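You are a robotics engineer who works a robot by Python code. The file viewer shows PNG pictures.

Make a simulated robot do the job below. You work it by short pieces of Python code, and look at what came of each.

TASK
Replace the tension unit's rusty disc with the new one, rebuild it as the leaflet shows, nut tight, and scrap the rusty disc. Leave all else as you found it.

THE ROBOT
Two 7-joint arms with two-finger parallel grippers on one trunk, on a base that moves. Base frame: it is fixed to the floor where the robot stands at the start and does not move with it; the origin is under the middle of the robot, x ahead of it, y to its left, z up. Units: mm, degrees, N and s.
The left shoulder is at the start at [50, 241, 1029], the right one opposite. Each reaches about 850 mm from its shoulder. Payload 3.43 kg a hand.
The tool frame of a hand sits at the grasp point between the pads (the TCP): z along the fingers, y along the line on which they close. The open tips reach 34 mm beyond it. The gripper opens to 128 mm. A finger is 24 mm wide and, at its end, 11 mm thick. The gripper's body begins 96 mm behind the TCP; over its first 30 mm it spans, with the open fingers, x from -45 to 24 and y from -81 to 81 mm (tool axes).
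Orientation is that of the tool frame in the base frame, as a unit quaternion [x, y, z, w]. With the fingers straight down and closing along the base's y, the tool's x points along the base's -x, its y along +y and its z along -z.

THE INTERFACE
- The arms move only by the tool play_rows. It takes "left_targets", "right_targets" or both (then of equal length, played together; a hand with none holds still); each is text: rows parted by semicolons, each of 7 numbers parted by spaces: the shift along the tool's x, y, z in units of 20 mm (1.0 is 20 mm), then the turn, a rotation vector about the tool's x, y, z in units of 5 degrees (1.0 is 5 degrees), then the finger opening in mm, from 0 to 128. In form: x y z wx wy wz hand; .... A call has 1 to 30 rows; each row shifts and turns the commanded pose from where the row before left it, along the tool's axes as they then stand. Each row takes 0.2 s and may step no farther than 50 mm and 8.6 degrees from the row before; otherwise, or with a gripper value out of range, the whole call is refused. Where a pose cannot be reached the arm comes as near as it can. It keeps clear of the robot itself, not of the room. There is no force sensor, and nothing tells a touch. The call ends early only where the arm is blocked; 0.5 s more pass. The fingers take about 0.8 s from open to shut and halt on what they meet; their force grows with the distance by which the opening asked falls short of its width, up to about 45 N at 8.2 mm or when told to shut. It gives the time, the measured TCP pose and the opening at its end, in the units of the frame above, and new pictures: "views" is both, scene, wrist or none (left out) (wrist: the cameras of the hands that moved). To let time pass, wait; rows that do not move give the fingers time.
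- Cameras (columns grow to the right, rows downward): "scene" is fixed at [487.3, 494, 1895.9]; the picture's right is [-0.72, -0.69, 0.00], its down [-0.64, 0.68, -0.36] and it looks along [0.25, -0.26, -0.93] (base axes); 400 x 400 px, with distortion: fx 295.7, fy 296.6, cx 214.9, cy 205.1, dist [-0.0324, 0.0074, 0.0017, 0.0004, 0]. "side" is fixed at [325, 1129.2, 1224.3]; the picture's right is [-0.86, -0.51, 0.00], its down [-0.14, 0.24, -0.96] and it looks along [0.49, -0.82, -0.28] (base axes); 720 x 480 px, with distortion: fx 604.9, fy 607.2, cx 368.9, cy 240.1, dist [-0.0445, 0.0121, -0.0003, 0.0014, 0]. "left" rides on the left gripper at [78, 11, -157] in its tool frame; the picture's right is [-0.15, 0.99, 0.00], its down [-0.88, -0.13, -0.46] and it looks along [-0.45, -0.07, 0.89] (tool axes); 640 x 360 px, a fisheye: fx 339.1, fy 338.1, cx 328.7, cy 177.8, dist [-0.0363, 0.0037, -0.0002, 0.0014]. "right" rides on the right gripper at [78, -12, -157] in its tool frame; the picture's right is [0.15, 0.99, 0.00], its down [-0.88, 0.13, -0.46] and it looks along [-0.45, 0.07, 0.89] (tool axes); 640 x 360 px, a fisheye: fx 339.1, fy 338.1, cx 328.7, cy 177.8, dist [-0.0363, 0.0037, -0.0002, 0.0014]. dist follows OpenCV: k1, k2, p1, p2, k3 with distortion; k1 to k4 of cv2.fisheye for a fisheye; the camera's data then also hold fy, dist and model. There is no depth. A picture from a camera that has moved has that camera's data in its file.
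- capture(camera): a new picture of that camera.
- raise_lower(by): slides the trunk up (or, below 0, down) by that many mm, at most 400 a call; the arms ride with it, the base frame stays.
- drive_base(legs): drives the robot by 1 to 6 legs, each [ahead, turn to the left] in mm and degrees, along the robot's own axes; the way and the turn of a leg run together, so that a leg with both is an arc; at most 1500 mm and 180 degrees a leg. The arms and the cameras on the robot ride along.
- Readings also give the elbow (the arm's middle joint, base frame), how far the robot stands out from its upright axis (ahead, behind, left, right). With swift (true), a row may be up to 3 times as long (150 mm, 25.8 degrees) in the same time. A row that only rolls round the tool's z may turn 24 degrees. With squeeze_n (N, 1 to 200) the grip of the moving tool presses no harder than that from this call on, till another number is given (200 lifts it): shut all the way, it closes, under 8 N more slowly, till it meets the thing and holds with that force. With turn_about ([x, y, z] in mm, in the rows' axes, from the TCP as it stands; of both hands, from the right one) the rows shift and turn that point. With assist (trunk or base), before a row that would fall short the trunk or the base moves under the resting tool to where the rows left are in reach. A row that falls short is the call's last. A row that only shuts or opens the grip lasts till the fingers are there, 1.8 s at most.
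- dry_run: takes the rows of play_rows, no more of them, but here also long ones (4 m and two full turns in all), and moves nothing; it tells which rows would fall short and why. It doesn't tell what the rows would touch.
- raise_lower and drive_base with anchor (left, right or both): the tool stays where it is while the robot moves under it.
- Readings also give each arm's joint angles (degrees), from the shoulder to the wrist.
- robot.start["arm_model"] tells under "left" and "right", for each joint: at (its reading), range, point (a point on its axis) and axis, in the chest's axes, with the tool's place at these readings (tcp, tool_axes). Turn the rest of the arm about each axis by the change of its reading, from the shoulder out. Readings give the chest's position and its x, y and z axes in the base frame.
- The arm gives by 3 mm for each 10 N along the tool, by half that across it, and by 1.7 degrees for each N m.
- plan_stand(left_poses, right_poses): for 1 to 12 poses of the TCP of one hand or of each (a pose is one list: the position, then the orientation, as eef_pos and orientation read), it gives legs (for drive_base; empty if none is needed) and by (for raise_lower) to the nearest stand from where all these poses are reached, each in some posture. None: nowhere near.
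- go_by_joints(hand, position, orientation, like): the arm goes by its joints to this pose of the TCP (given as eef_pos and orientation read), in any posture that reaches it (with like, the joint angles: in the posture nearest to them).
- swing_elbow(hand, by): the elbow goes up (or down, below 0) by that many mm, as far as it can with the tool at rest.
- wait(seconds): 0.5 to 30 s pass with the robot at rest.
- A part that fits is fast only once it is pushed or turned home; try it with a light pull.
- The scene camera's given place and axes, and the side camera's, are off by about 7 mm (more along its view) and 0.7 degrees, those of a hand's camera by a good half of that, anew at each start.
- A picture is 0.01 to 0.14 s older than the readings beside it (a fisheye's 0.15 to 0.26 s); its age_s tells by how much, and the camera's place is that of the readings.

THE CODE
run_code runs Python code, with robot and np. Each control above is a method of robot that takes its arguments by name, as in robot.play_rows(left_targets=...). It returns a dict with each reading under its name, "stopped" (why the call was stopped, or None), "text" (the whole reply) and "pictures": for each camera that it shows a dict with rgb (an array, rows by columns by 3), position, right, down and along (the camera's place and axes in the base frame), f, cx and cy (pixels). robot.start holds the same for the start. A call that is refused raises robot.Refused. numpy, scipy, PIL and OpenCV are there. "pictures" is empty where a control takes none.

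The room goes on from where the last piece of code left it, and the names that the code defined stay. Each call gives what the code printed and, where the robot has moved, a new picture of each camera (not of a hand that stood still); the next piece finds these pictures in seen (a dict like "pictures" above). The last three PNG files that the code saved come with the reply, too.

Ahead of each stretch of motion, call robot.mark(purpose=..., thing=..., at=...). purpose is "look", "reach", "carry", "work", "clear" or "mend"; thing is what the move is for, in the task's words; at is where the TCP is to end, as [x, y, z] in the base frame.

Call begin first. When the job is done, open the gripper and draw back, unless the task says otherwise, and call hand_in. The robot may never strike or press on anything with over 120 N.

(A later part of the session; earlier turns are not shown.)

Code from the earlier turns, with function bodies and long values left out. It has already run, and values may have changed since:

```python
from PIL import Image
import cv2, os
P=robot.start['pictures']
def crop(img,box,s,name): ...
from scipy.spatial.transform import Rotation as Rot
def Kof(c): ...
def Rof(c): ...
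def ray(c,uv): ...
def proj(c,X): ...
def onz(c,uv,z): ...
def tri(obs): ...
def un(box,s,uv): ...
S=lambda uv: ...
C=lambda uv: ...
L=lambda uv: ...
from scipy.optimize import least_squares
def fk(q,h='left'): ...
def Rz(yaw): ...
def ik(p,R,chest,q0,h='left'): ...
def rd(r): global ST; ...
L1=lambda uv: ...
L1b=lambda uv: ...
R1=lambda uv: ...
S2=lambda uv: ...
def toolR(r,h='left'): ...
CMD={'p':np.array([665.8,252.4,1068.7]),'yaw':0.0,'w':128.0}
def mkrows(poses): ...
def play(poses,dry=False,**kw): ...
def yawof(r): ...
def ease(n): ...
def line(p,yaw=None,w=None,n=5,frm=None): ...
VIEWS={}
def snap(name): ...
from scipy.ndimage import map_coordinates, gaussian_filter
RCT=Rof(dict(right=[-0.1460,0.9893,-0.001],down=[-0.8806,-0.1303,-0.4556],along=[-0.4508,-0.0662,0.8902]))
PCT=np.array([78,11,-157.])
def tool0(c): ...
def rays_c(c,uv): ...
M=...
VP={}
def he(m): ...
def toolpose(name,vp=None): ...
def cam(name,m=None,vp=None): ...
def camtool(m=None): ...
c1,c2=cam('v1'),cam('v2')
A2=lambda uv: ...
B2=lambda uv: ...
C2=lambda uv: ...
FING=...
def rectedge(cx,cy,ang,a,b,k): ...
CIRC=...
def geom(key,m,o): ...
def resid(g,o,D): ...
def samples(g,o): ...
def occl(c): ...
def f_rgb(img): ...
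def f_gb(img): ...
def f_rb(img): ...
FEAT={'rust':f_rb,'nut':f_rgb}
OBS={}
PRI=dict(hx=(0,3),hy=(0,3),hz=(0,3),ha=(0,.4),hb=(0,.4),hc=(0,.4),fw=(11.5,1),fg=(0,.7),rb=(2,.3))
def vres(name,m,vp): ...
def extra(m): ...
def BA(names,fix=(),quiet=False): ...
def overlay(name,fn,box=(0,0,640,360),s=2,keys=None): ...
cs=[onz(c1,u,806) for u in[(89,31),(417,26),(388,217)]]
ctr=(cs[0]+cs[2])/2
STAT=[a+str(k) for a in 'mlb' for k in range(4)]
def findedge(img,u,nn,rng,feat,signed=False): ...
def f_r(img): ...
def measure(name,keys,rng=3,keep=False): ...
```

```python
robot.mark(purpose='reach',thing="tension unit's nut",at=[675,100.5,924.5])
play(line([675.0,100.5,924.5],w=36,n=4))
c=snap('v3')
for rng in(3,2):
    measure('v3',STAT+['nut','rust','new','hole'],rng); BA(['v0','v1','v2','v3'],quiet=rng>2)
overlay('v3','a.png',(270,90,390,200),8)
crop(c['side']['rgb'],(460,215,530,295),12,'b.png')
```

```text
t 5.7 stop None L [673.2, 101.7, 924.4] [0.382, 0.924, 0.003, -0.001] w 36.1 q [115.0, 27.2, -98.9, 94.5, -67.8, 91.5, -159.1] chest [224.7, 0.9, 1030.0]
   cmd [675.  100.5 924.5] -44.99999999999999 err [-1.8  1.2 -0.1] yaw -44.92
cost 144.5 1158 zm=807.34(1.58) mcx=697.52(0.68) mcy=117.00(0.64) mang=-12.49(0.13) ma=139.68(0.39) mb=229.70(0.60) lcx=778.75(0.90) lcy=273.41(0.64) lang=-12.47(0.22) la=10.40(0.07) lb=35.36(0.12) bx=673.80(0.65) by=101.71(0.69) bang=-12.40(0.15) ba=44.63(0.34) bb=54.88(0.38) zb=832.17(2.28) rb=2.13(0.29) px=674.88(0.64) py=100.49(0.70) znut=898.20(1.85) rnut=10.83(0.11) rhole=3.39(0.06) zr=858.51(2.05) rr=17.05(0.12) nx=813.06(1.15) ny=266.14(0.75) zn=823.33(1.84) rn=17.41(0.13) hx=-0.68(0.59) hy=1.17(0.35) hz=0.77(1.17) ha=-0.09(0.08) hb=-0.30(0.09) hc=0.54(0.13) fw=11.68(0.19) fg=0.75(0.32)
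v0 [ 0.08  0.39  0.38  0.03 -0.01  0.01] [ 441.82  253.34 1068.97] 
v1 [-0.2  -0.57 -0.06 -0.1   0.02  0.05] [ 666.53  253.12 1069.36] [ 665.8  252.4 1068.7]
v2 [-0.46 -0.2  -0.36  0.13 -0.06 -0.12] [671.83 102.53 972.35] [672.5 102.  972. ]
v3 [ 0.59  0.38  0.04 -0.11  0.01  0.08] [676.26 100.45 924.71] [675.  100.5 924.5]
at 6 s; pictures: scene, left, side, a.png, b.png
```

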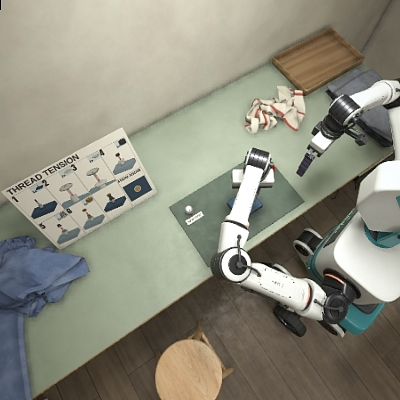

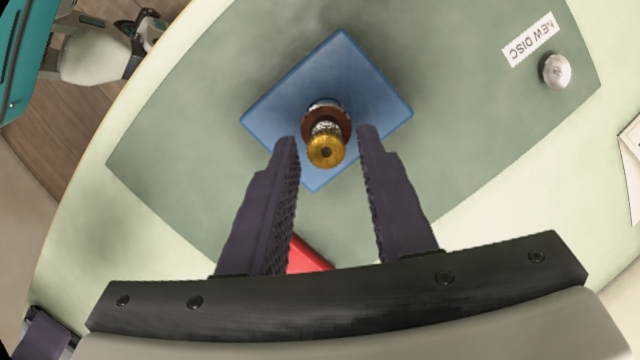

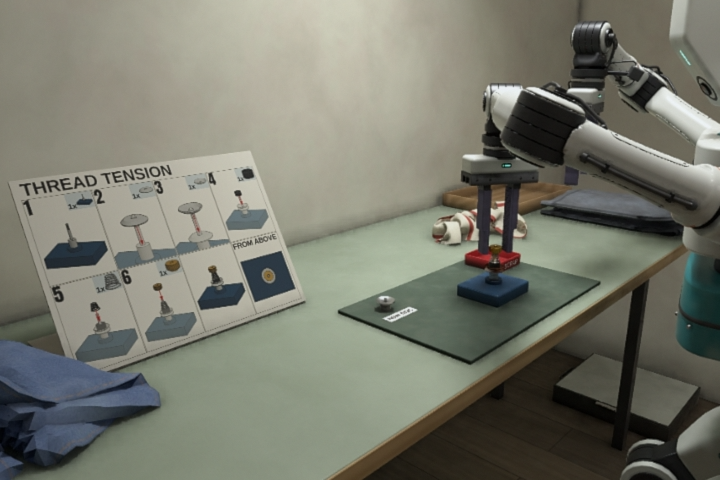

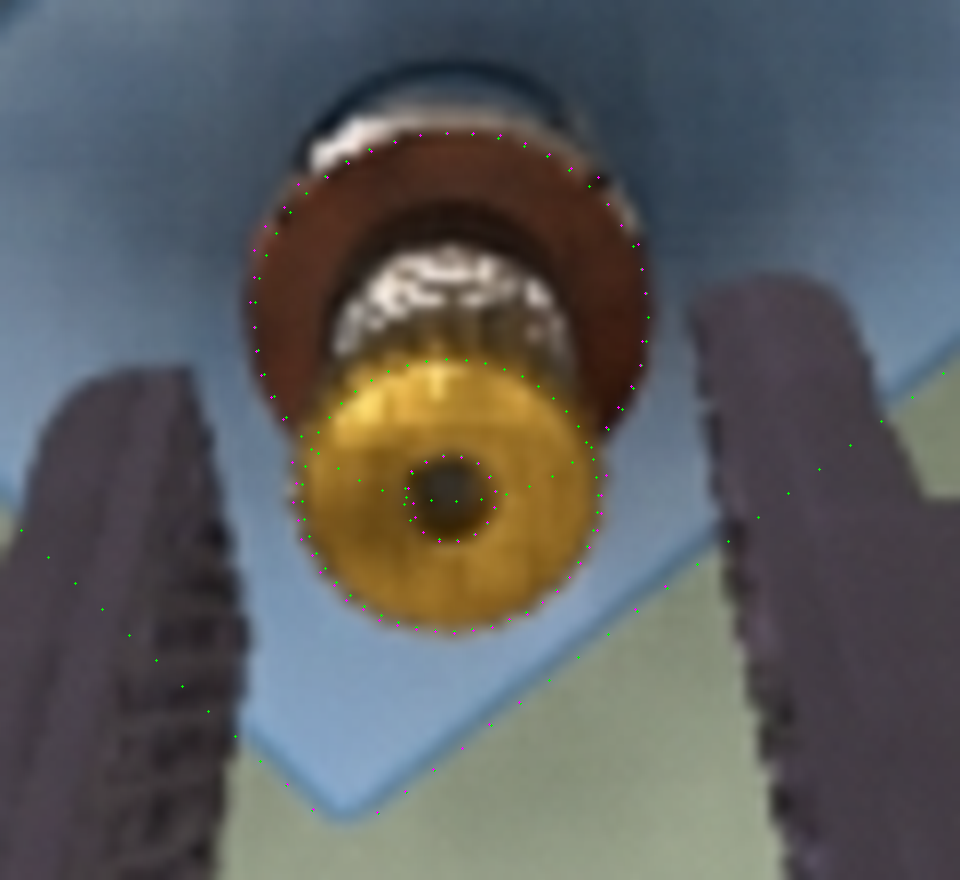

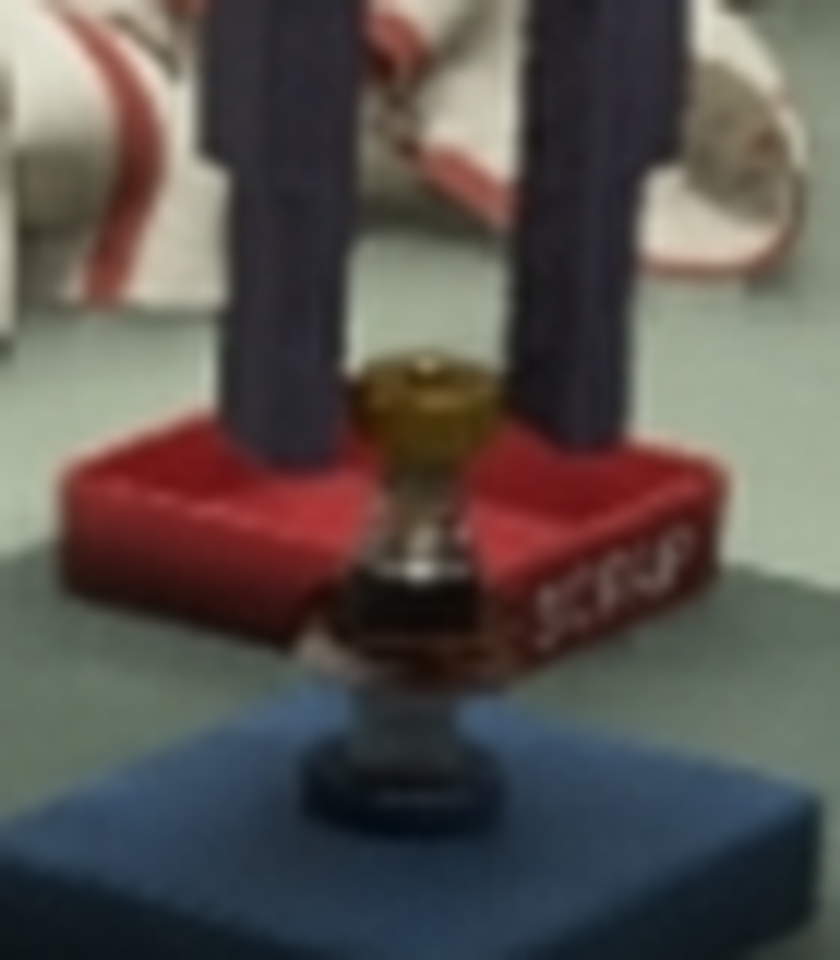

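```python
def intool(name,X):
    p,R=toolpose(name); return (R.T@(np.array(X)-p)).round(2)
print(intool('v3',[M['px'],M['py'],M['znut']]))
PX=np.array([673.9,100.5])
robot.mark(purpose='work',thing="tension unit's nut",at=[673.9,100.5,924.5])
p=np.r_[PX,924.5]
play([(p,-45,28),(p,-45,0),(p,-45,0),(p,-40,0),(p,-30,0),(p,-20,0)])
c=snap('v4'); c['w']=22
crop(c['rgb'],(230,20,430,200),5,'a.png')
overlay('v4','b.png',keys=STAT+['nut','rust','new'])
```

```text
[ 0.94 -1.01 26.51]
t 7.8 stop None L [674.0, 101.4, 924.3] [0.175, 0.985, 0.001, 0.003] w 20.1 q [117.1, 27.2, -101.6, 95.0, -66.3, 89.4, -134.9] chest [226.2, -0.7, 1030.0]
   cmd [673.9 100.5 924.5] -20 err [ 0.1  0.9 -0.2] yaw -20.15
at 8 s; pictures: scene, left, side, a.png, b.png
```

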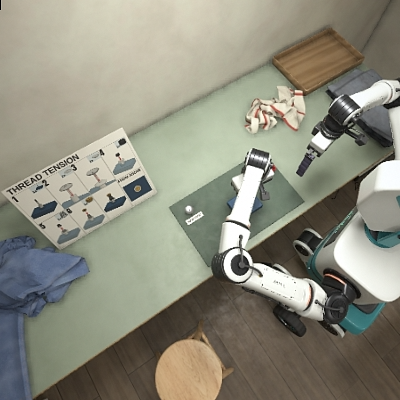

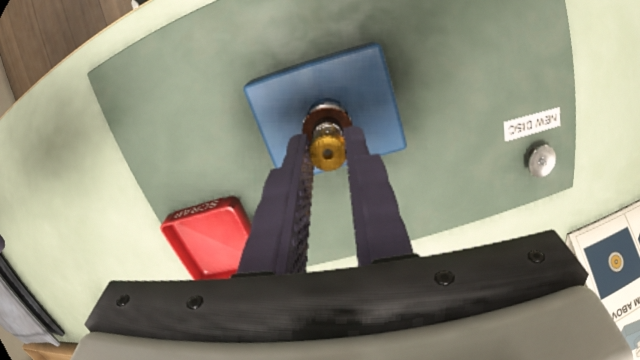

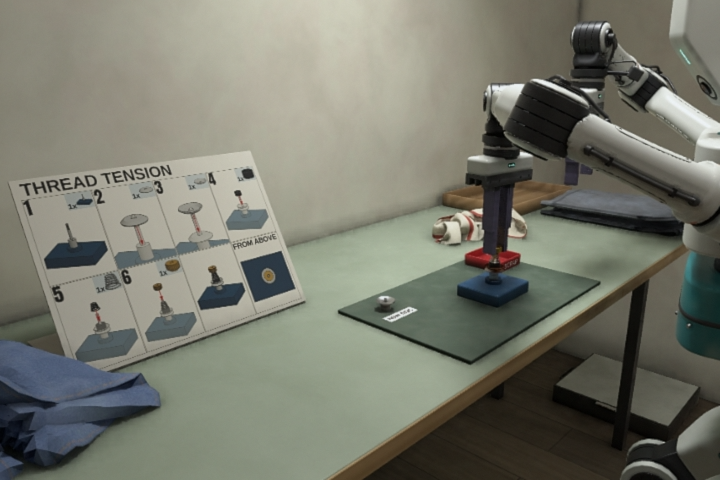

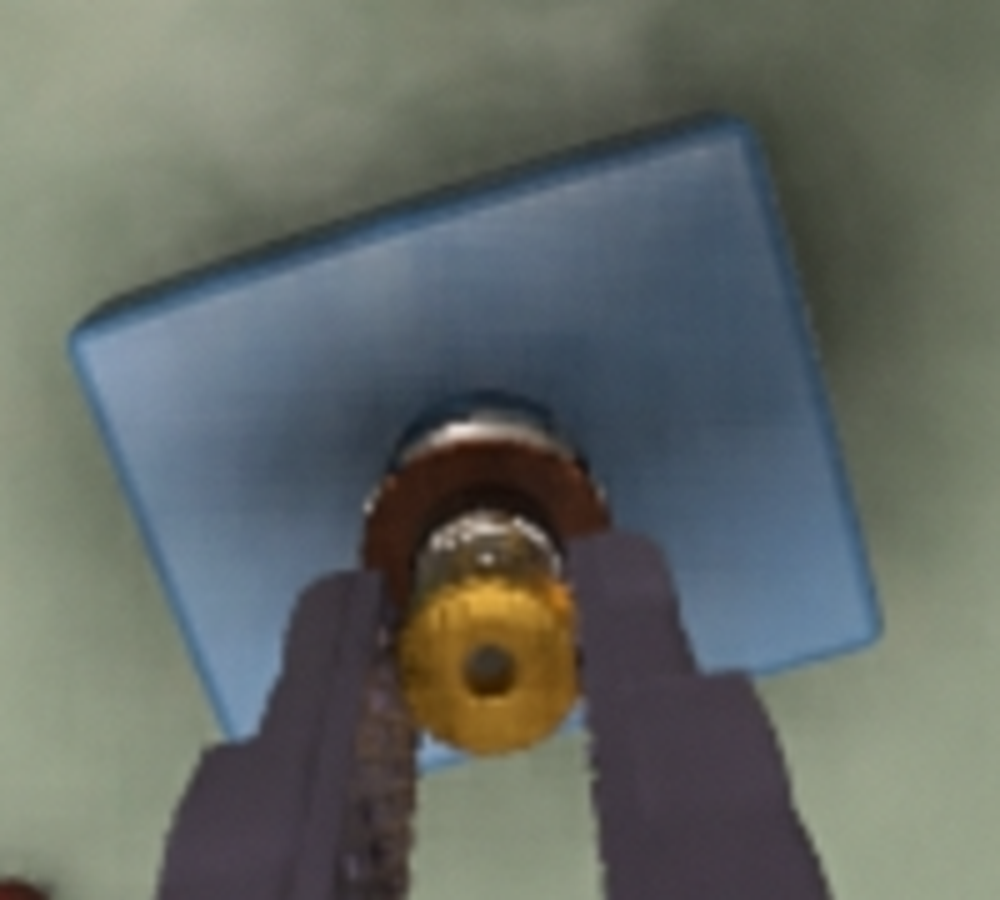

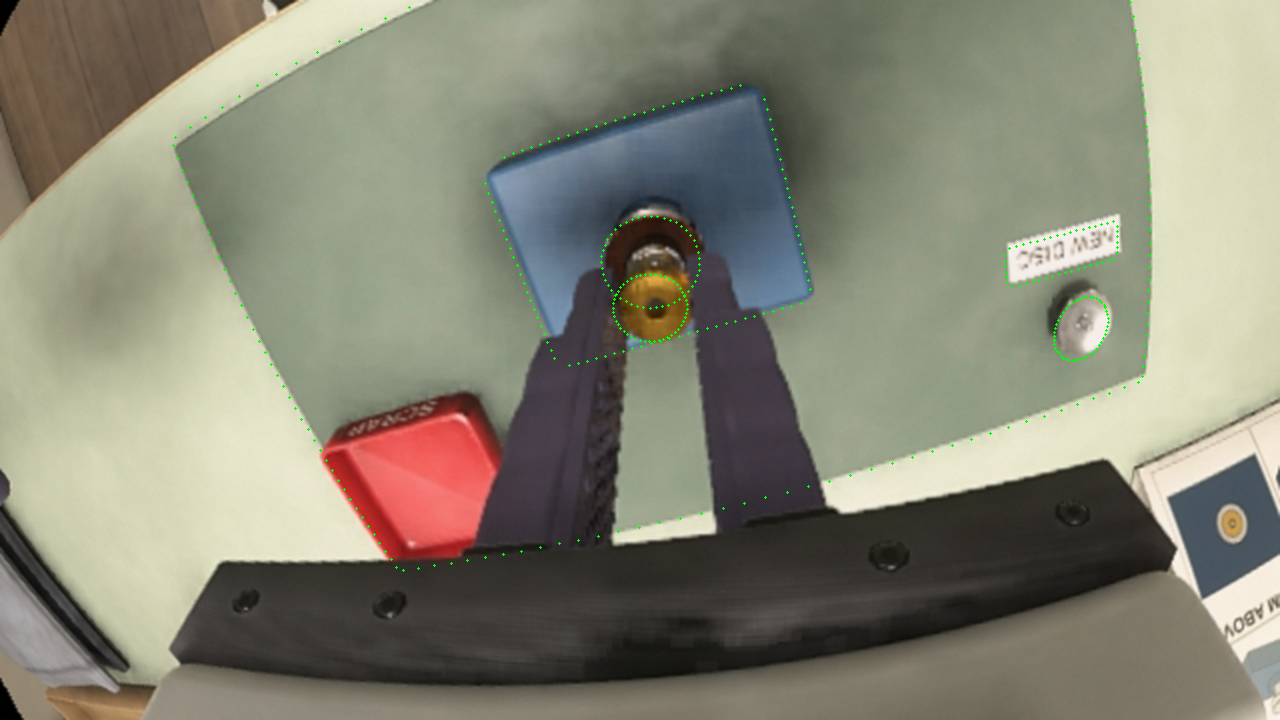

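```python
def roll(yaw,dz=0,w=None,step=22.5):
    p0,y0=CMD['p'].copy(),CMD['yaw']; w=CMD['w'] if w is None else w
    n=int(np.ceil(abs(yaw-y0)/step))
    while np.abs(np.diff(np.r_[0,ease(n)])).max()*abs(yaw-y0)>step: n+=1
    return [(p0+[0,0,dz*s],y0+(yaw-y0)*s,w) for s in ease(n)]
print(np.abs(seen['left']['rgb'].astype(float)-c['rgb']).mean(), c['age_s'])
try: play(roll(130,dz=.6),dry=True); ps=roll(130,dz=.6)
except robot.Refused as e: print(e); ps=None
try:
    play(ps)
except robot.Refused as e: print('refused',e)
```

```text
7.752732928240741 0.198
every row is in reach
t 10.0 stop None L [672.6, 102.7, 925.2] [0.907, -0.421, -0.003, -0.001] w 20.1 q [133.1, 21.1, -123.5, 94.8, -50.2, 75.9, 6.6] chest [225.9, -0.7, 1029.9]
   cmd [673.9 100.5 925.1] 130.0 err [-1.3  2.2  0.1] yaw 130.2
at 10 s; pictures: scene, left, side
```

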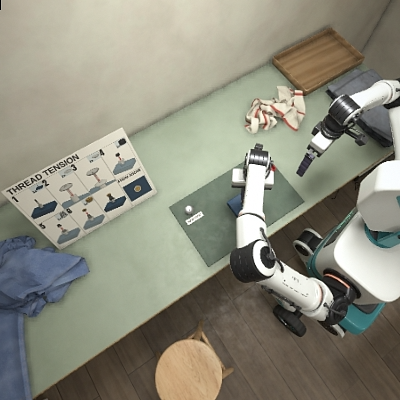

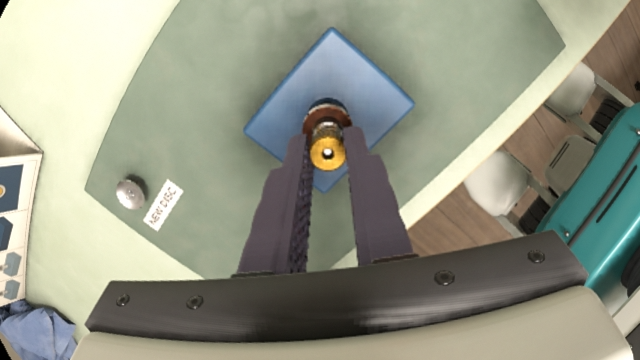

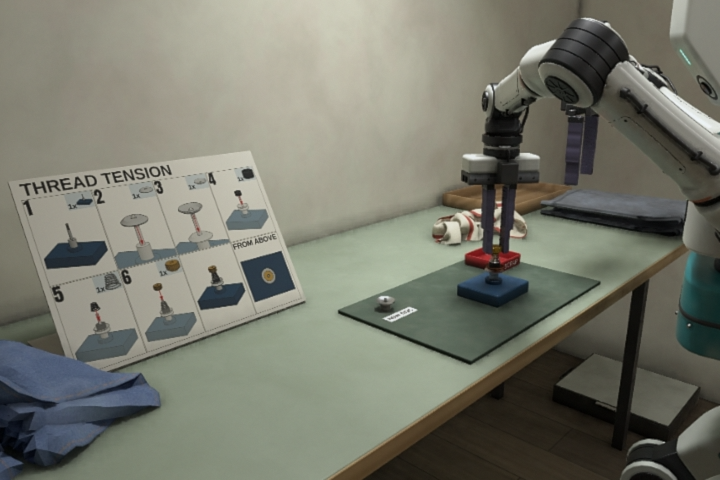

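```python
c=snap('v5'); c['w']=21
print(c['position'],seen['left']['position'],np.abs(seen['left']['rgb'].astype(float)-c['rgb']).mean())
M['znut5']=M['znut']+.6; CIRC['nut5']=('px','py','znut5','rnut'); CIRC['hole5']=('px','py','znut5','rhole')
NAMES=['v0','v1','v2','v3','v5']
for rng in(5,3,2):
    measure('v5',STAT+['new']+(['hole5'] if rng<5 else []),rng); BA(NAMES,quiet=rng>2)
overlay('v5','a.png',(270,80,390,190),8,keys=['rust','nut5','hole5'])
overlay('v5','b.png')
crop(c['side']['rgb'],(460,215,530,295),12,'c.png')
```

```text
[ 714.8   34.2 1081.4] [ 714.8   34.2 1081.4] 18.120570023148147
cost 305.9 1337 zm=808.06(1.03) mcx=696.95(0.39) mcy=117.74(0.42) mang=-12.41(0.13) ma=139.46(0.33) mb=229.47(0.51) lcx=778.01(0.56) lcy=274.06(0.53) lang=-12.43(0.20) la=10.42(0.06) lb=35.37(0.11) bx=673.75(0.35) by=101.48(0.35) bang=-12.19(0.14) ba=45.18(0.14) bb=55.50(0.16) zb=829.58(0.96) rb=2.09(0.29) px=674.53(0.43) py=100.91(0.51) znut=898.87(1.39) rnut=10.75(0.11) rhole=3.31(0.06) zr=858.93(1.60) rr=17.05(0.12) nx=812.52(0.69) ny=266.95(0.61) zn=823.77(1.11) rn=17.32(0.12) hx=-0.75(0.49) hy=0.89(0.30) hz=-0.00(0.89) ha=-0.16(0.05) hb=-0.20(0.08) hc=0.50(0.12) fw=11.72(0.18) fg=0.89(0.26) znut5=900.09(1.52)
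v0 [ 0.25  0.3   0.55  0.03 -0.05  0.02] [ 441.99  253.25 1069.14] 
v1 [-0.13 -0.47 -0.08 -0.08  0.02  0.08] [ 666.6   253.22 1069.34] [ 665.8  252.4 1068.7]
v2 [-0.6  -0.13 -0.51  0.1  -0.03 -0.07] [671.7  102.6  972.21] [672.5 102.  972. ]
v3 [ 0.43  0.53 -0.13 -0.13  0.06  0.13] [676.1  100.6  924.54] [675.  100.5 924.5]
v5 [ 0.04 -0.23  0.17 -0.08  0.05 -0.14] [672.35 101.55 925.1 ] [673.9 100.5 925.1]
at 10 s; pictures: a.png, b.png, c.png
```

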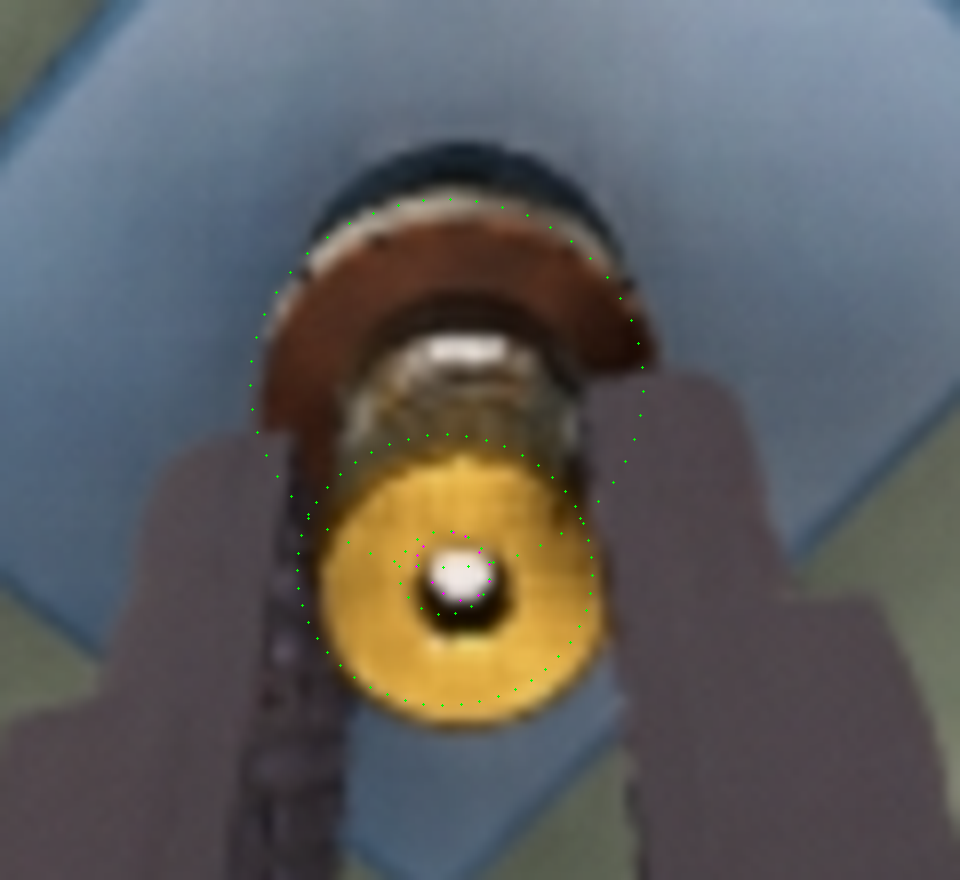

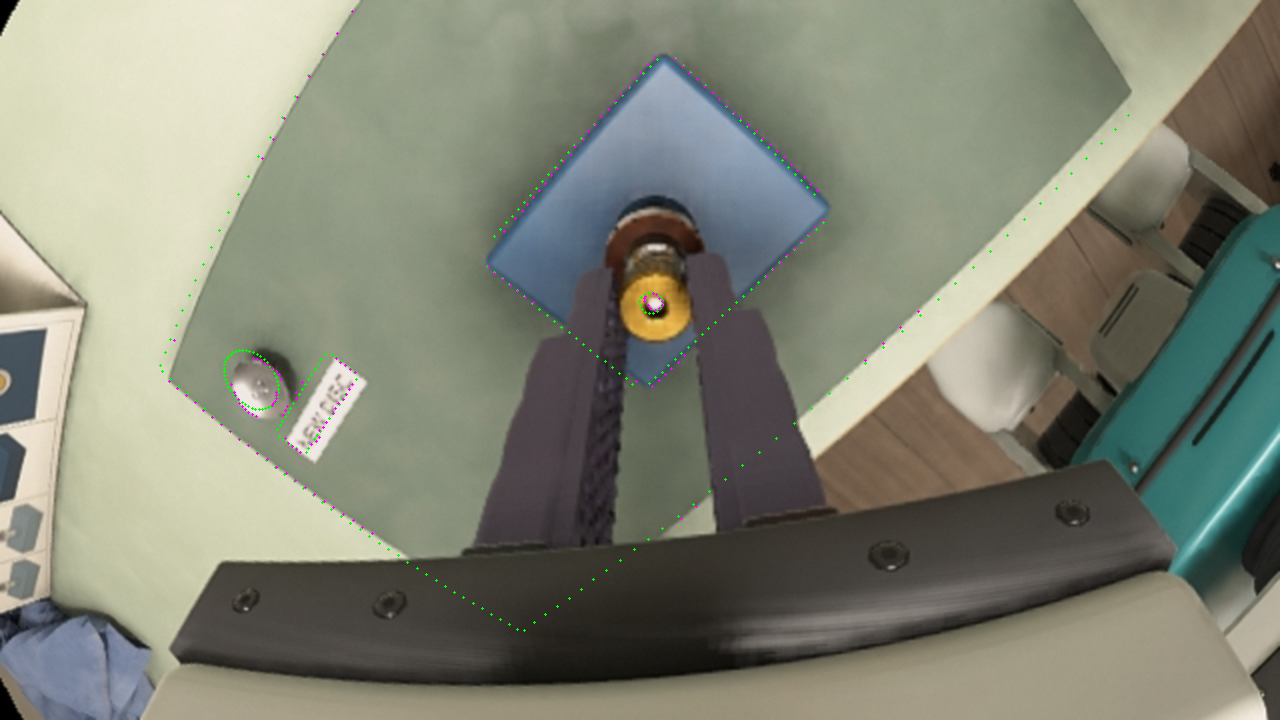

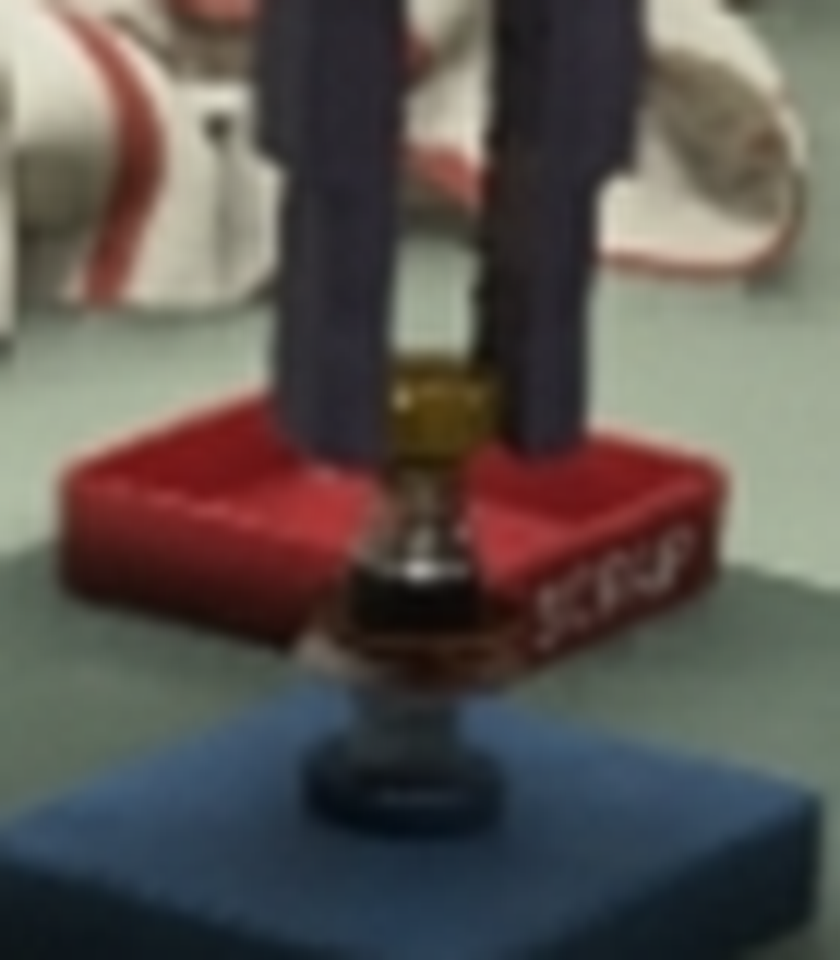

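```python
SP,SR=1.0,0.3
def vres(name,m,vp,sig=.35):
    c=cam(name,m,vp); R=np.array([c['right'],c['down'],c['along']]); out=[]
    for key,(e,d) in OBS[name].items():
        r=resid(geom(key,m,c['position']),c['position'],d@R)/sig
        r=np.sign(r)*np.sqrt(2*np.log1p(r*r/2)); out.append(r*min(1,np.sqrt(10/len(r))))
    return np.concatenate(out+[vp[:3]/SP,vp[3:]/SR])
def locate(name,keys=None,show=True):
    VP[name]=np.zeros(6); keys=keys or STAT
    for rng,sig,ks in[(9,2,[k for k in keys if k[0] in'mb']),(6,1,[k for k in keys if k[0] in'mb']),(3,.5,keys),(2,.35,keys)]:
        measure(name,ks,rng); r=least_squares(lambda v:vres(name,M,v,sig),VP[name]); VP[name]=r.x
    p,R=toolpose(name)
    if show: print(name,'cost',round(r.cost,1),len(r.fun),'dv',r.x.round(2),'tcp',p.round(2),'tips',(p+34*R[:,2]).round(2),'z',R[:,2].round(4),'cmd',VIEWS[name]['cmd'][0].round(2))
NAMES=['v0','v1','v2','v3']; BA(NAMES,quiet=True)
locate('v5'); locate('v4')
NAMES=['v0','v1','v2','v3','v5']
for rng in(3,2,2):
    measure('v5',STAT+['new','nut5','rust'],rng)
    for n in('v1','v2','v3'): measure(n,STAT+['nut','rust','new','hole'],2)
    BA(NAMES,quiet=rng>2)
overlay('v5','a.png',(270,80,390,190),8)
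overlay('v5','b.png')
```

```text
v5 cost 43.8 190 dv [ 1.32  0.39  0.25  0.03  0.13 -2.2 ] tcp [673.63 102.17 925.18] tips [673.44 102.39 891.18] z [-0.0054  0.0065 -1.    ] cmd [673.9 100.5 925.1]
v4 cost 19.7 187 dv [-0.4  -0.99  0.7  -0.04 -0.02 -0.82] tcp [674.98 101.22 924.94] tips [675.14 101.25 890.94] z [ 0.0047  0.001  -1.    ] cmd [673.9 100.5 924.5]
cost 198.0 1425 zm=807.82(1.39) mcx=697.33(0.65) mcy=116.76(0.62) mang=-12.21(0.19) ma=139.59(0.49) mb=229.65(0.78) lcx=777.61(0.90) lcy=273.71(0.77) lang=-12.18(0.24) la=10.40(0.06) lb=35.36(0.14) bx=673.72(0.58) by=101.39(0.57) bang=-12.11(0.19) ba=44.69(0.16) bb=54.92(0.20) zb=832.12(1.34) rb=2.07(0.29) px=674.92(0.56) py=100.02(0.56) znut=897.67(1.23) rnut=10.73(0.10) rhole=3.42(0.06) zr=857.78(1.30) rr=17.11(0.09) nx=811.96(0.99) ny=266.39(0.85) zn=823.86(1.40) rn=17.58(0.11) hx=-0.44(0.62) hy=1.27(0.54) hz=0.52(1.07) ha=-0.11(0.13) hb=-0.35(0.14) hc=0.69(0.15) fw=11.70(0.19) fg=0.83(0.29) znut5=904.89(1.24)
v0 [ 0.17  0.15  0.42 -0.08  0.09  0.26] [ 441.91  253.1  1069.01] 
v1 [-1.03 -0.24 -0.46 -0.24  0.02  0.47] [ 665.71  253.45 1068.95] [ 665.8  252.4 1068.7]
v2 [-0.6  -0.53 -0.37  0.14 -0.06  0.32] [671.69 102.19 972.35] [672.5 102.  972. ]
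v3 [ 0.48  0.22  0.1  -0.18 -0.02  0.53] [676.15 100.29 924.77] [675.  100.5 924.5]
v5 [ 0.98  0.4   0.31  0.04  0.21 -1.73] [673.29 102.18 925.24] [673.9 100.5 925.1]
cost 199.0 1433 zm=807.95(1.39) mcx=697.20(0.64) mcy=116.75(0.62) mang=-12.21(0.19) ma=139.53(0.49) mb=229.59(0.78) lcx=777.49(0.90) lcy=273.65(0.77) lang=-12.18(0.24) la=10.39(0.06) lb=35.35(0.14) bx=673.64(0.58) by=101.38(0.56) bang=-12.11(0.19) ba=44.69(0.16) bb=54.91(0.20) zb=832.19(1.34) rb=2.05(0.29) px=674.83(0.56) py=100.00(0.56) znut=898.02(1.23) rnut=10.22(0.07) rhole=3.38(0.06) zr=857.79(1.30) rr=17.10(0.09) nx=811.85(0.98) ny=266.36(0.85) zn=823.93(1.40) rn=17.58(0.11) hx=-0.43(0.62) hy=1.30(0.54) hz=0.50(1.07) ha=-0.10(0.13) hb=-0.35(0.14) hc=0.69(0.15) fw=11.70(0.19) fg=0.84(0.29) znut5=906.06(1.23)
v0 [ 0.17  0.15  0.42 -0.08  0.1   0.26] [ 441.92  253.1  1069.  ] 
v1 [-1.04 -0.12 -0.59 -0.27  0.02  0.46] [ 665.69  253.57 1068.82] [ 665.8  252.4 1068.7]
v2 [-0.62 -0.51 -0.33  0.13 -0.05  0.31] [671.67 102.22 972.38] [672.5 102.  972. ]
v3 [ 0.48  0.12  0.16 -0.14  0.02  0.54] [676.15 100.19 924.83] [675.  100.5 924.5]
v5 [ 1.02  0.37  0.35  0.07  0.27 -1.72] [673.33 102.14 925.28] [673.9 100.5 925.1]
at 10 s; pictures: a.png, b.png
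```

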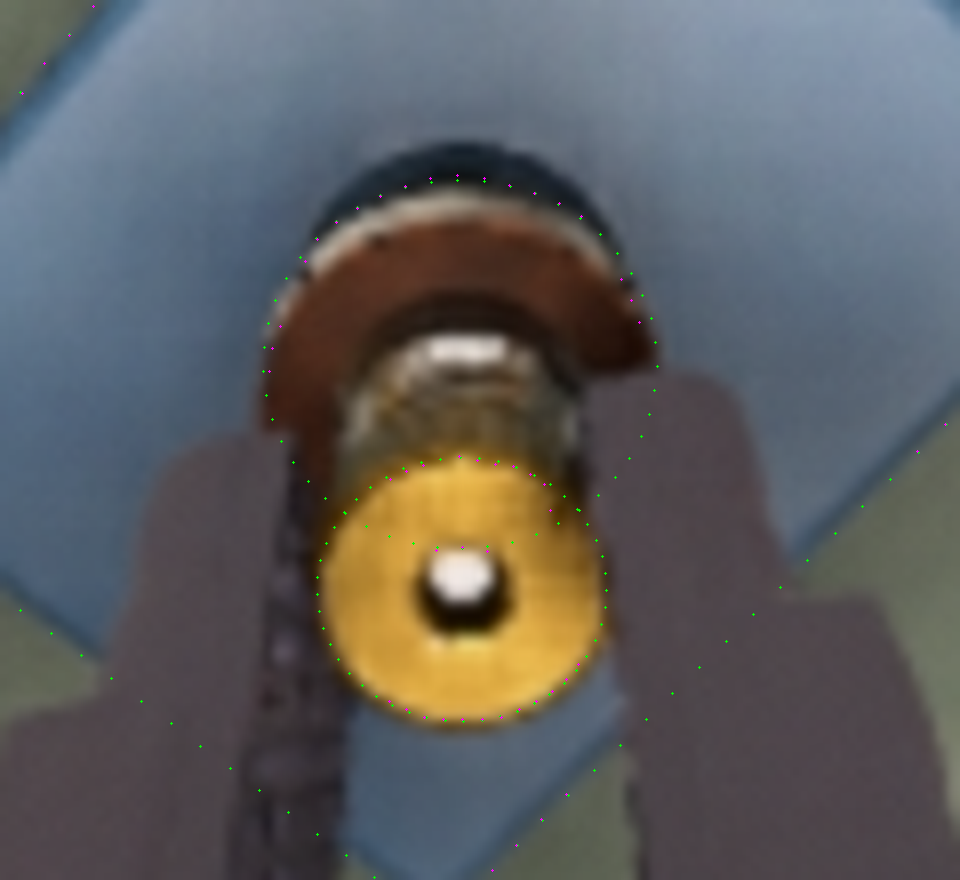

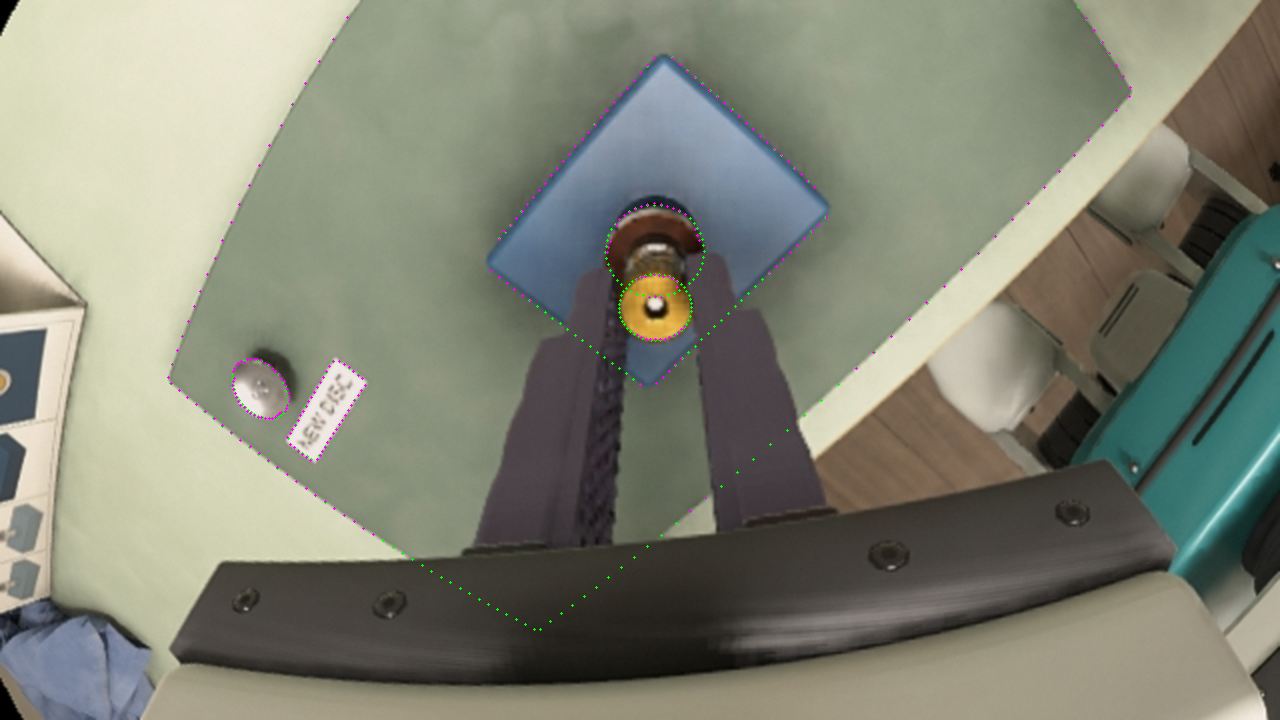

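```python
for i in range(4):
    c=snap('t'); c['w']=21; print(c['age_s'],end=' '); locate('t')
def extra(m): return [(m['px']-m['bx'])/.3,(m['py']-m['by'])/.3,(m['znut5']-m['znut']-.7)/.7]
M.update(px=673.7,py=101.3,znut=901.5,znut5=902.3,zr=863,rnut=10.5)
def vres(name,m,vp,sig=.35):
    c=cam(name,m,vp); R=np.array([c['right'],c['down'],c['along']]); out=[]
    for key,(e,d) in OBS[name].items():
        r=resid(geom(key,m,c['position']),c['position'],d@R)/sig
        r=np.sign(r)*np.sqrt(2*np.log1p(r*r/2)); out.append(r*min(1,np.sqrt(10/len(r))))
    return np.concatenate(out+[vp[:3]/SP,vp[3:]/np.array([SR,SR,VIEWS[name].get('sy',1.0)])])
for n in('v0','v1'): VIEWS[n]['sy']=.2
for rng in(2,2,2):
    measure('v5',STAT+['new','nut5','rust'],rng)
    for n in('v1','v2','v3'): measure(n,STAT+['nut','rust','new','hole'],2)
    BA(NAMES,quiet=True)
BA(NAMES)
overlay('v5','a.png',(270,80,390,190),8);overlay('v3','b.png',(270,80,390,190),8)
```

```text
0.19 t cost 30.1 191 dv [ 0.96  0.42  0.34  0.04  0.25 -1.72] tcp [673.27 102.2  925.28] tips [673.01 102.43 891.28] z [-0.0075  0.0067 -0.9999] cmd [673.9 100.5 925.1]
0.19 t cost 30.3 191 dv [ 0.98  0.42  0.34  0.04  0.25 -1.72] tcp [673.28 102.2  925.27] tips [673.03 102.43 891.27] z [-0.0076  0.0068 -0.9999] cmd [673.9 100.5 925.1]
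0.19 t cost 31.4 191 dv [ 0.97  0.45  0.37  0.04  0.25 -1.72] tcp [673.28 102.23 925.3 ] tips [673.02 102.46 891.3 ] z [-0.0075  0.0067 -0.9999] cmd [673.9 100.5 925.1]
0.19 t cost 30.5 191 dv [ 0.98  0.43  0.34  0.05  0.25 -1.72] tcp [673.29 102.21 925.28] tips [673.03 102.44 891.28] z [-0.0076  0.0068 -0.9999] cmd [673.9 100.5 925.1]
cost 173.9 1447 zm=807.64(1.39) mcx=697.45(0.64) mcy=116.79(0.62) mang=-12.55(0.20) ma=139.70(0.49) mb=229.67(0.78) lcx=778.68(0.92) lcy=273.20(0.78) lang=-12.54(0.25) la=10.41(0.06) lb=35.38(0.14) bx=673.65(0.58) by=101.45(0.56) bang=-12.47(0.21) ba=44.71(0.16) bb=54.93(0.20) zb=831.96(1.34) rb=2.16(0.29) px=673.78(0.56) py=101.52(0.55) znut=901.62(1.21) rnut=10.32(0.07) rhole=3.33(0.06) zr=862.74(1.29) rr=16.78(0.09) nx=813.12(1.00) ny=265.78(0.87) zn=823.52(1.40) rn=17.60(0.11) hx=-0.22(0.62) hy=0.89(0.54) hz=0.56(1.07) ha=-0.18(0.13) hb=-0.40(0.14) hc=0.60(0.15) fw=11.71(0.19) fg=0.83(0.29) znut5=901.98(1.22)
v0 [ 0.18  0.31  0.49 -0.02  0.08  0.02] [ 441.92  253.26 1069.08] 
v1 [-0.43 -0.77 -0.07 -0.18  0.06  0.09] [ 666.3   252.92 1069.34] [ 665.8  252.4 1068.7]
v2 [-0.98 -0.17 -0.54  0.06 -0.1  -0.13] [671.32 102.56 972.18] [672.5 102.  972. ]
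v3 [ 0.36  0.31 -0.04 -0.18  0.03  0.09] [676.03 100.38 924.63] [675.  100.5 924.5]
v5 [ 0.87  0.32  0.16  0.1   0.13 -2.2 ] [673.18 102.09 925.09] [673.9 100.5 925.1]
at 10 s; pictures: a.png, b.png
```

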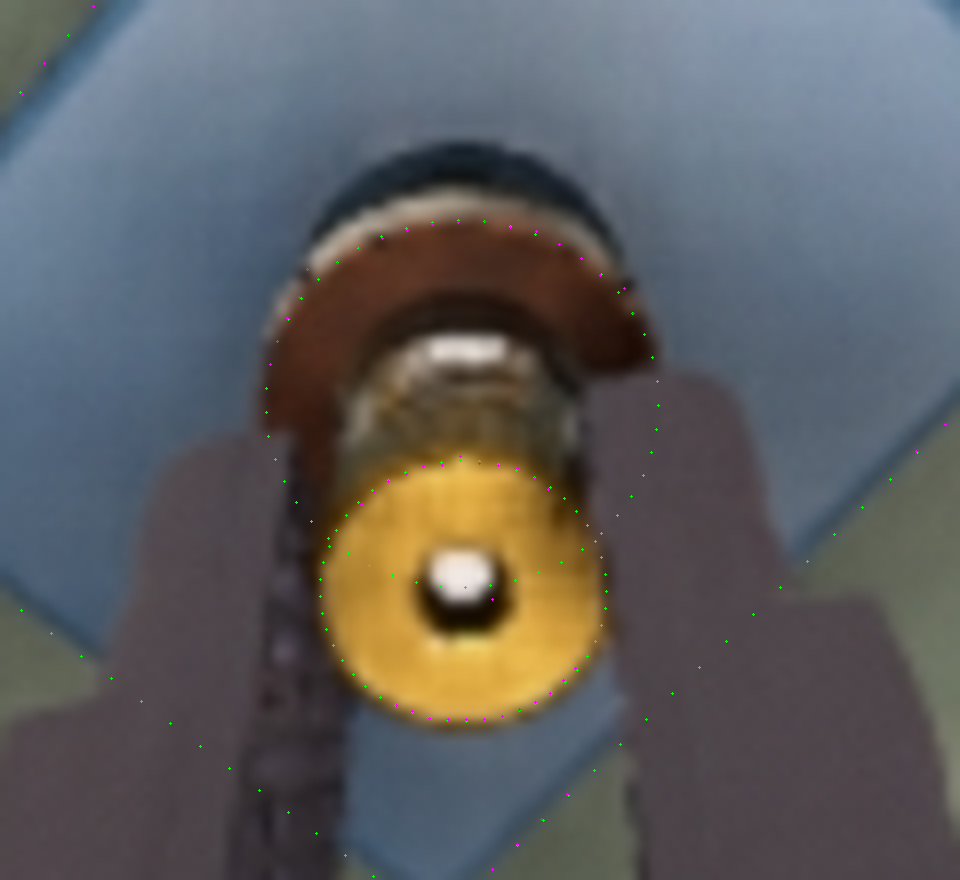

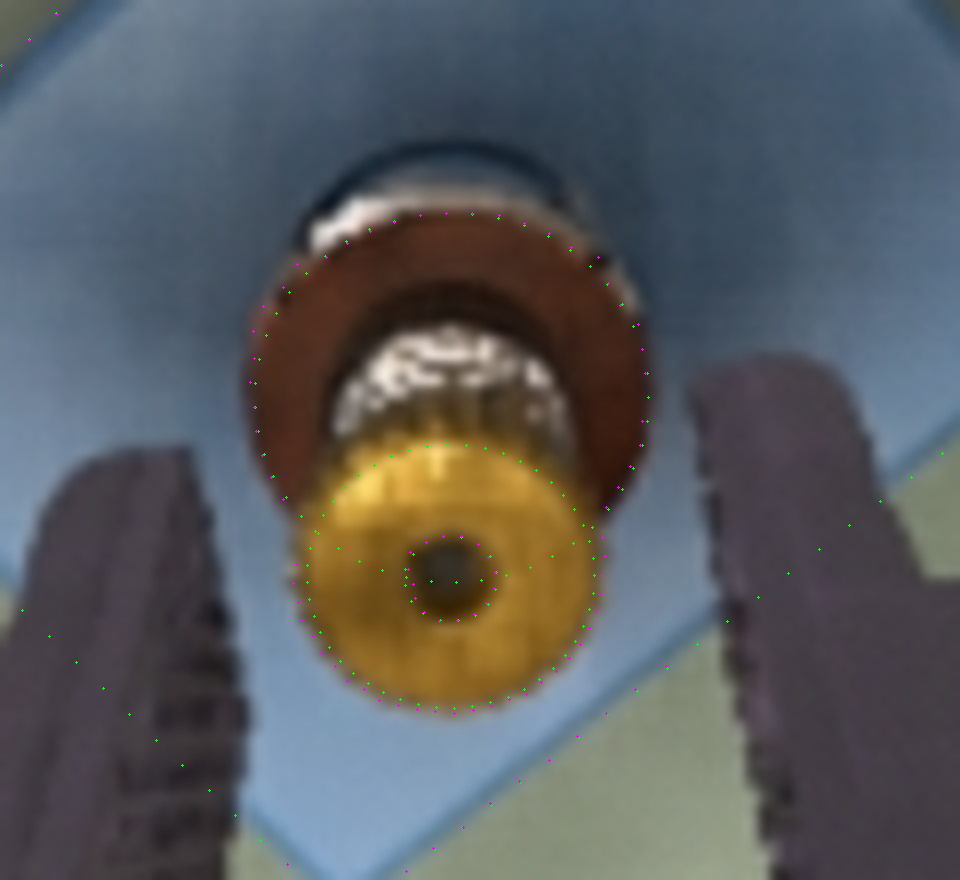

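```python
def still(n=1,ps=None):
    p,y,w=ps[-1] if ps else (CMD['p'],CMD['yaw'],CMD['w']); return (ps or [])+[(p,y,w)]*n
ps=still(1,roll(290,dz=.7))
play(ps,dry=True)
t=robot.dry_run(left_targets=mkrows(ps))['text']
if 'every row is in reach' in t: play(ps)
```

```text
every row is in reach
t 12.1 stop None L [672.8, 101.7, 924.6] [0.572, 0.82, -0.002, 0.0] w 20.1 q [140.7, 15.4, -134.4, 94.7, -39.5, 69.0, 159.4] chest [225.6, 0.5, 1026.8]
   cmd [673.9 100.5 925.8] 290.0 err [-1.1  1.2 -1.2] yaw -69.8
at 12 s; pictures: scene, left, side
```

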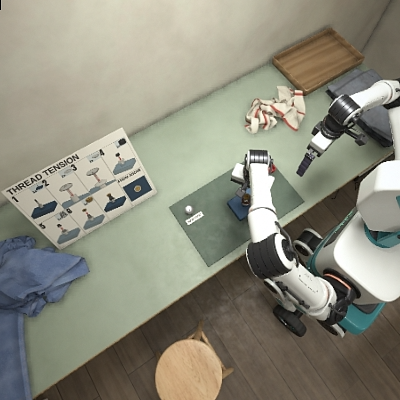

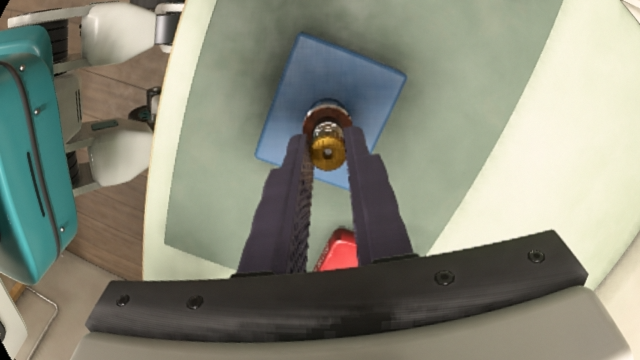

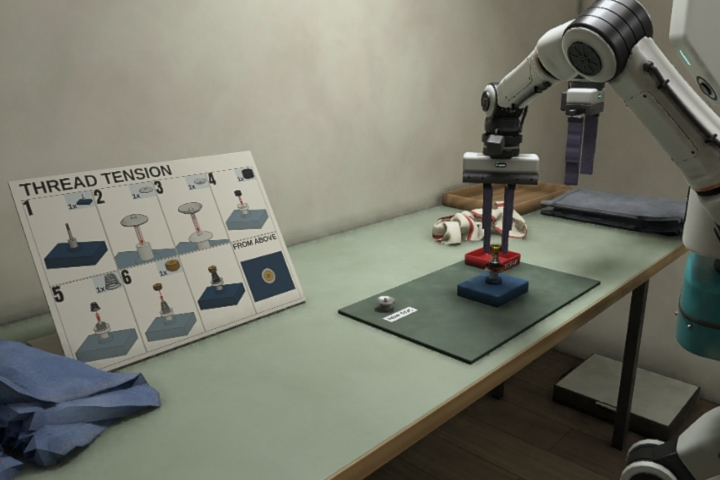

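```python
c=snap('v6'); c['w']=21; locate('v6')
def fitc(name,key,free,init,rng=(2,2),mask=None,feat=f_rgb,signed=0):
    # circle fit in one view: init=(x,y,z,r); free = indices
    c=cam(name); R=Rof(c); v=np.array(init,float)
    for rg in rng:
        a=np.linspace(0,2*np.pi,72,endpoint=False); n=np.c_[np.cos(a),np.sin(a),0*a]; X=v[:3]+v[3]*n
        u=proj(c,X); nn=proj(c,X+.1*n)-u; nn/=np.linalg.norm(nn,axis=1)[:,None]
        ang=np.degrees(np.arctan2(nn[:,1],nn[:,0]))  # 90 = down in picture, -90 = up
        ok=np.ones(72,bool) if mask is None else mask(ang)
        e,st=findedge(c['rgb'],u[ok],nn[ok]*(signed or 1),rg,feat,signed!=0); e=e[np.isfinite(e[:,0])&(st>5)]; D=rays_c(c,e)@R
        def f(x): w=v.copy(); w[free]=x; return resid(('c',)+tuple(w),c['position'],D)
        r=least_squares(f,v[free],loss='cauchy',f_scale=.35); v[free]=r.x
    return v.round(2),len(e),round(float(np.median(np.abs(r.fun))),2)
for n in('v3','v4','v5','v6'):
    if n=='v4': locate(n,show=False)
    print(n,fitc(n,'',[2,3],(M['px'],M['py'],902,10.4),mask=lambda a:(abs(a-90)<55)|(abs(a+90)<50),feat=f_r,signed=-1))
def strip(names,box,s,fn,side=False):
    ims=[Image.fromarray((VIEWS[n]['side'] if side else VIEWS[n])['rgb']).crop(box).resize(((box[2]-box[0])*s,(box[3]-box[1])*s),Image.LANCZOS) for n in names]
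    Image.fromarray(np.hstack([np.array(i) for i in ims])).save(fn)
strip(['v4','v5','v6'],(298,95,358,180),8,'a.png')
strip(['v2','v3','v5','v6'],(480,232,512,290),12,'b.png',True)
```

```text
v6 cost 18.0 111 dv [ 0.45 -0.55  0.57  0.15  0.08 -1.97] tcp [674.63 100.58 926.01] tips [674.5  100.55 892.01] z [-3.8e-03 -8.0e-04 -1.0e+00] cmd [673.9 100.5 925.8]
v3 (array([673.78, 101.52, 900.24,  10.11]), 36, 0.34)
v4 (array([673.78, 101.52, 900.86,  10.22]), 34, 0.44)
v5 (array([673.78, 101.52, 902.03,  10.25]), 40, 0.13)
v6 (array([673.78, 101.52, 901.87,   9.95]), 30, 0.21)
at 12 s; pictures: a.png, b.png
```

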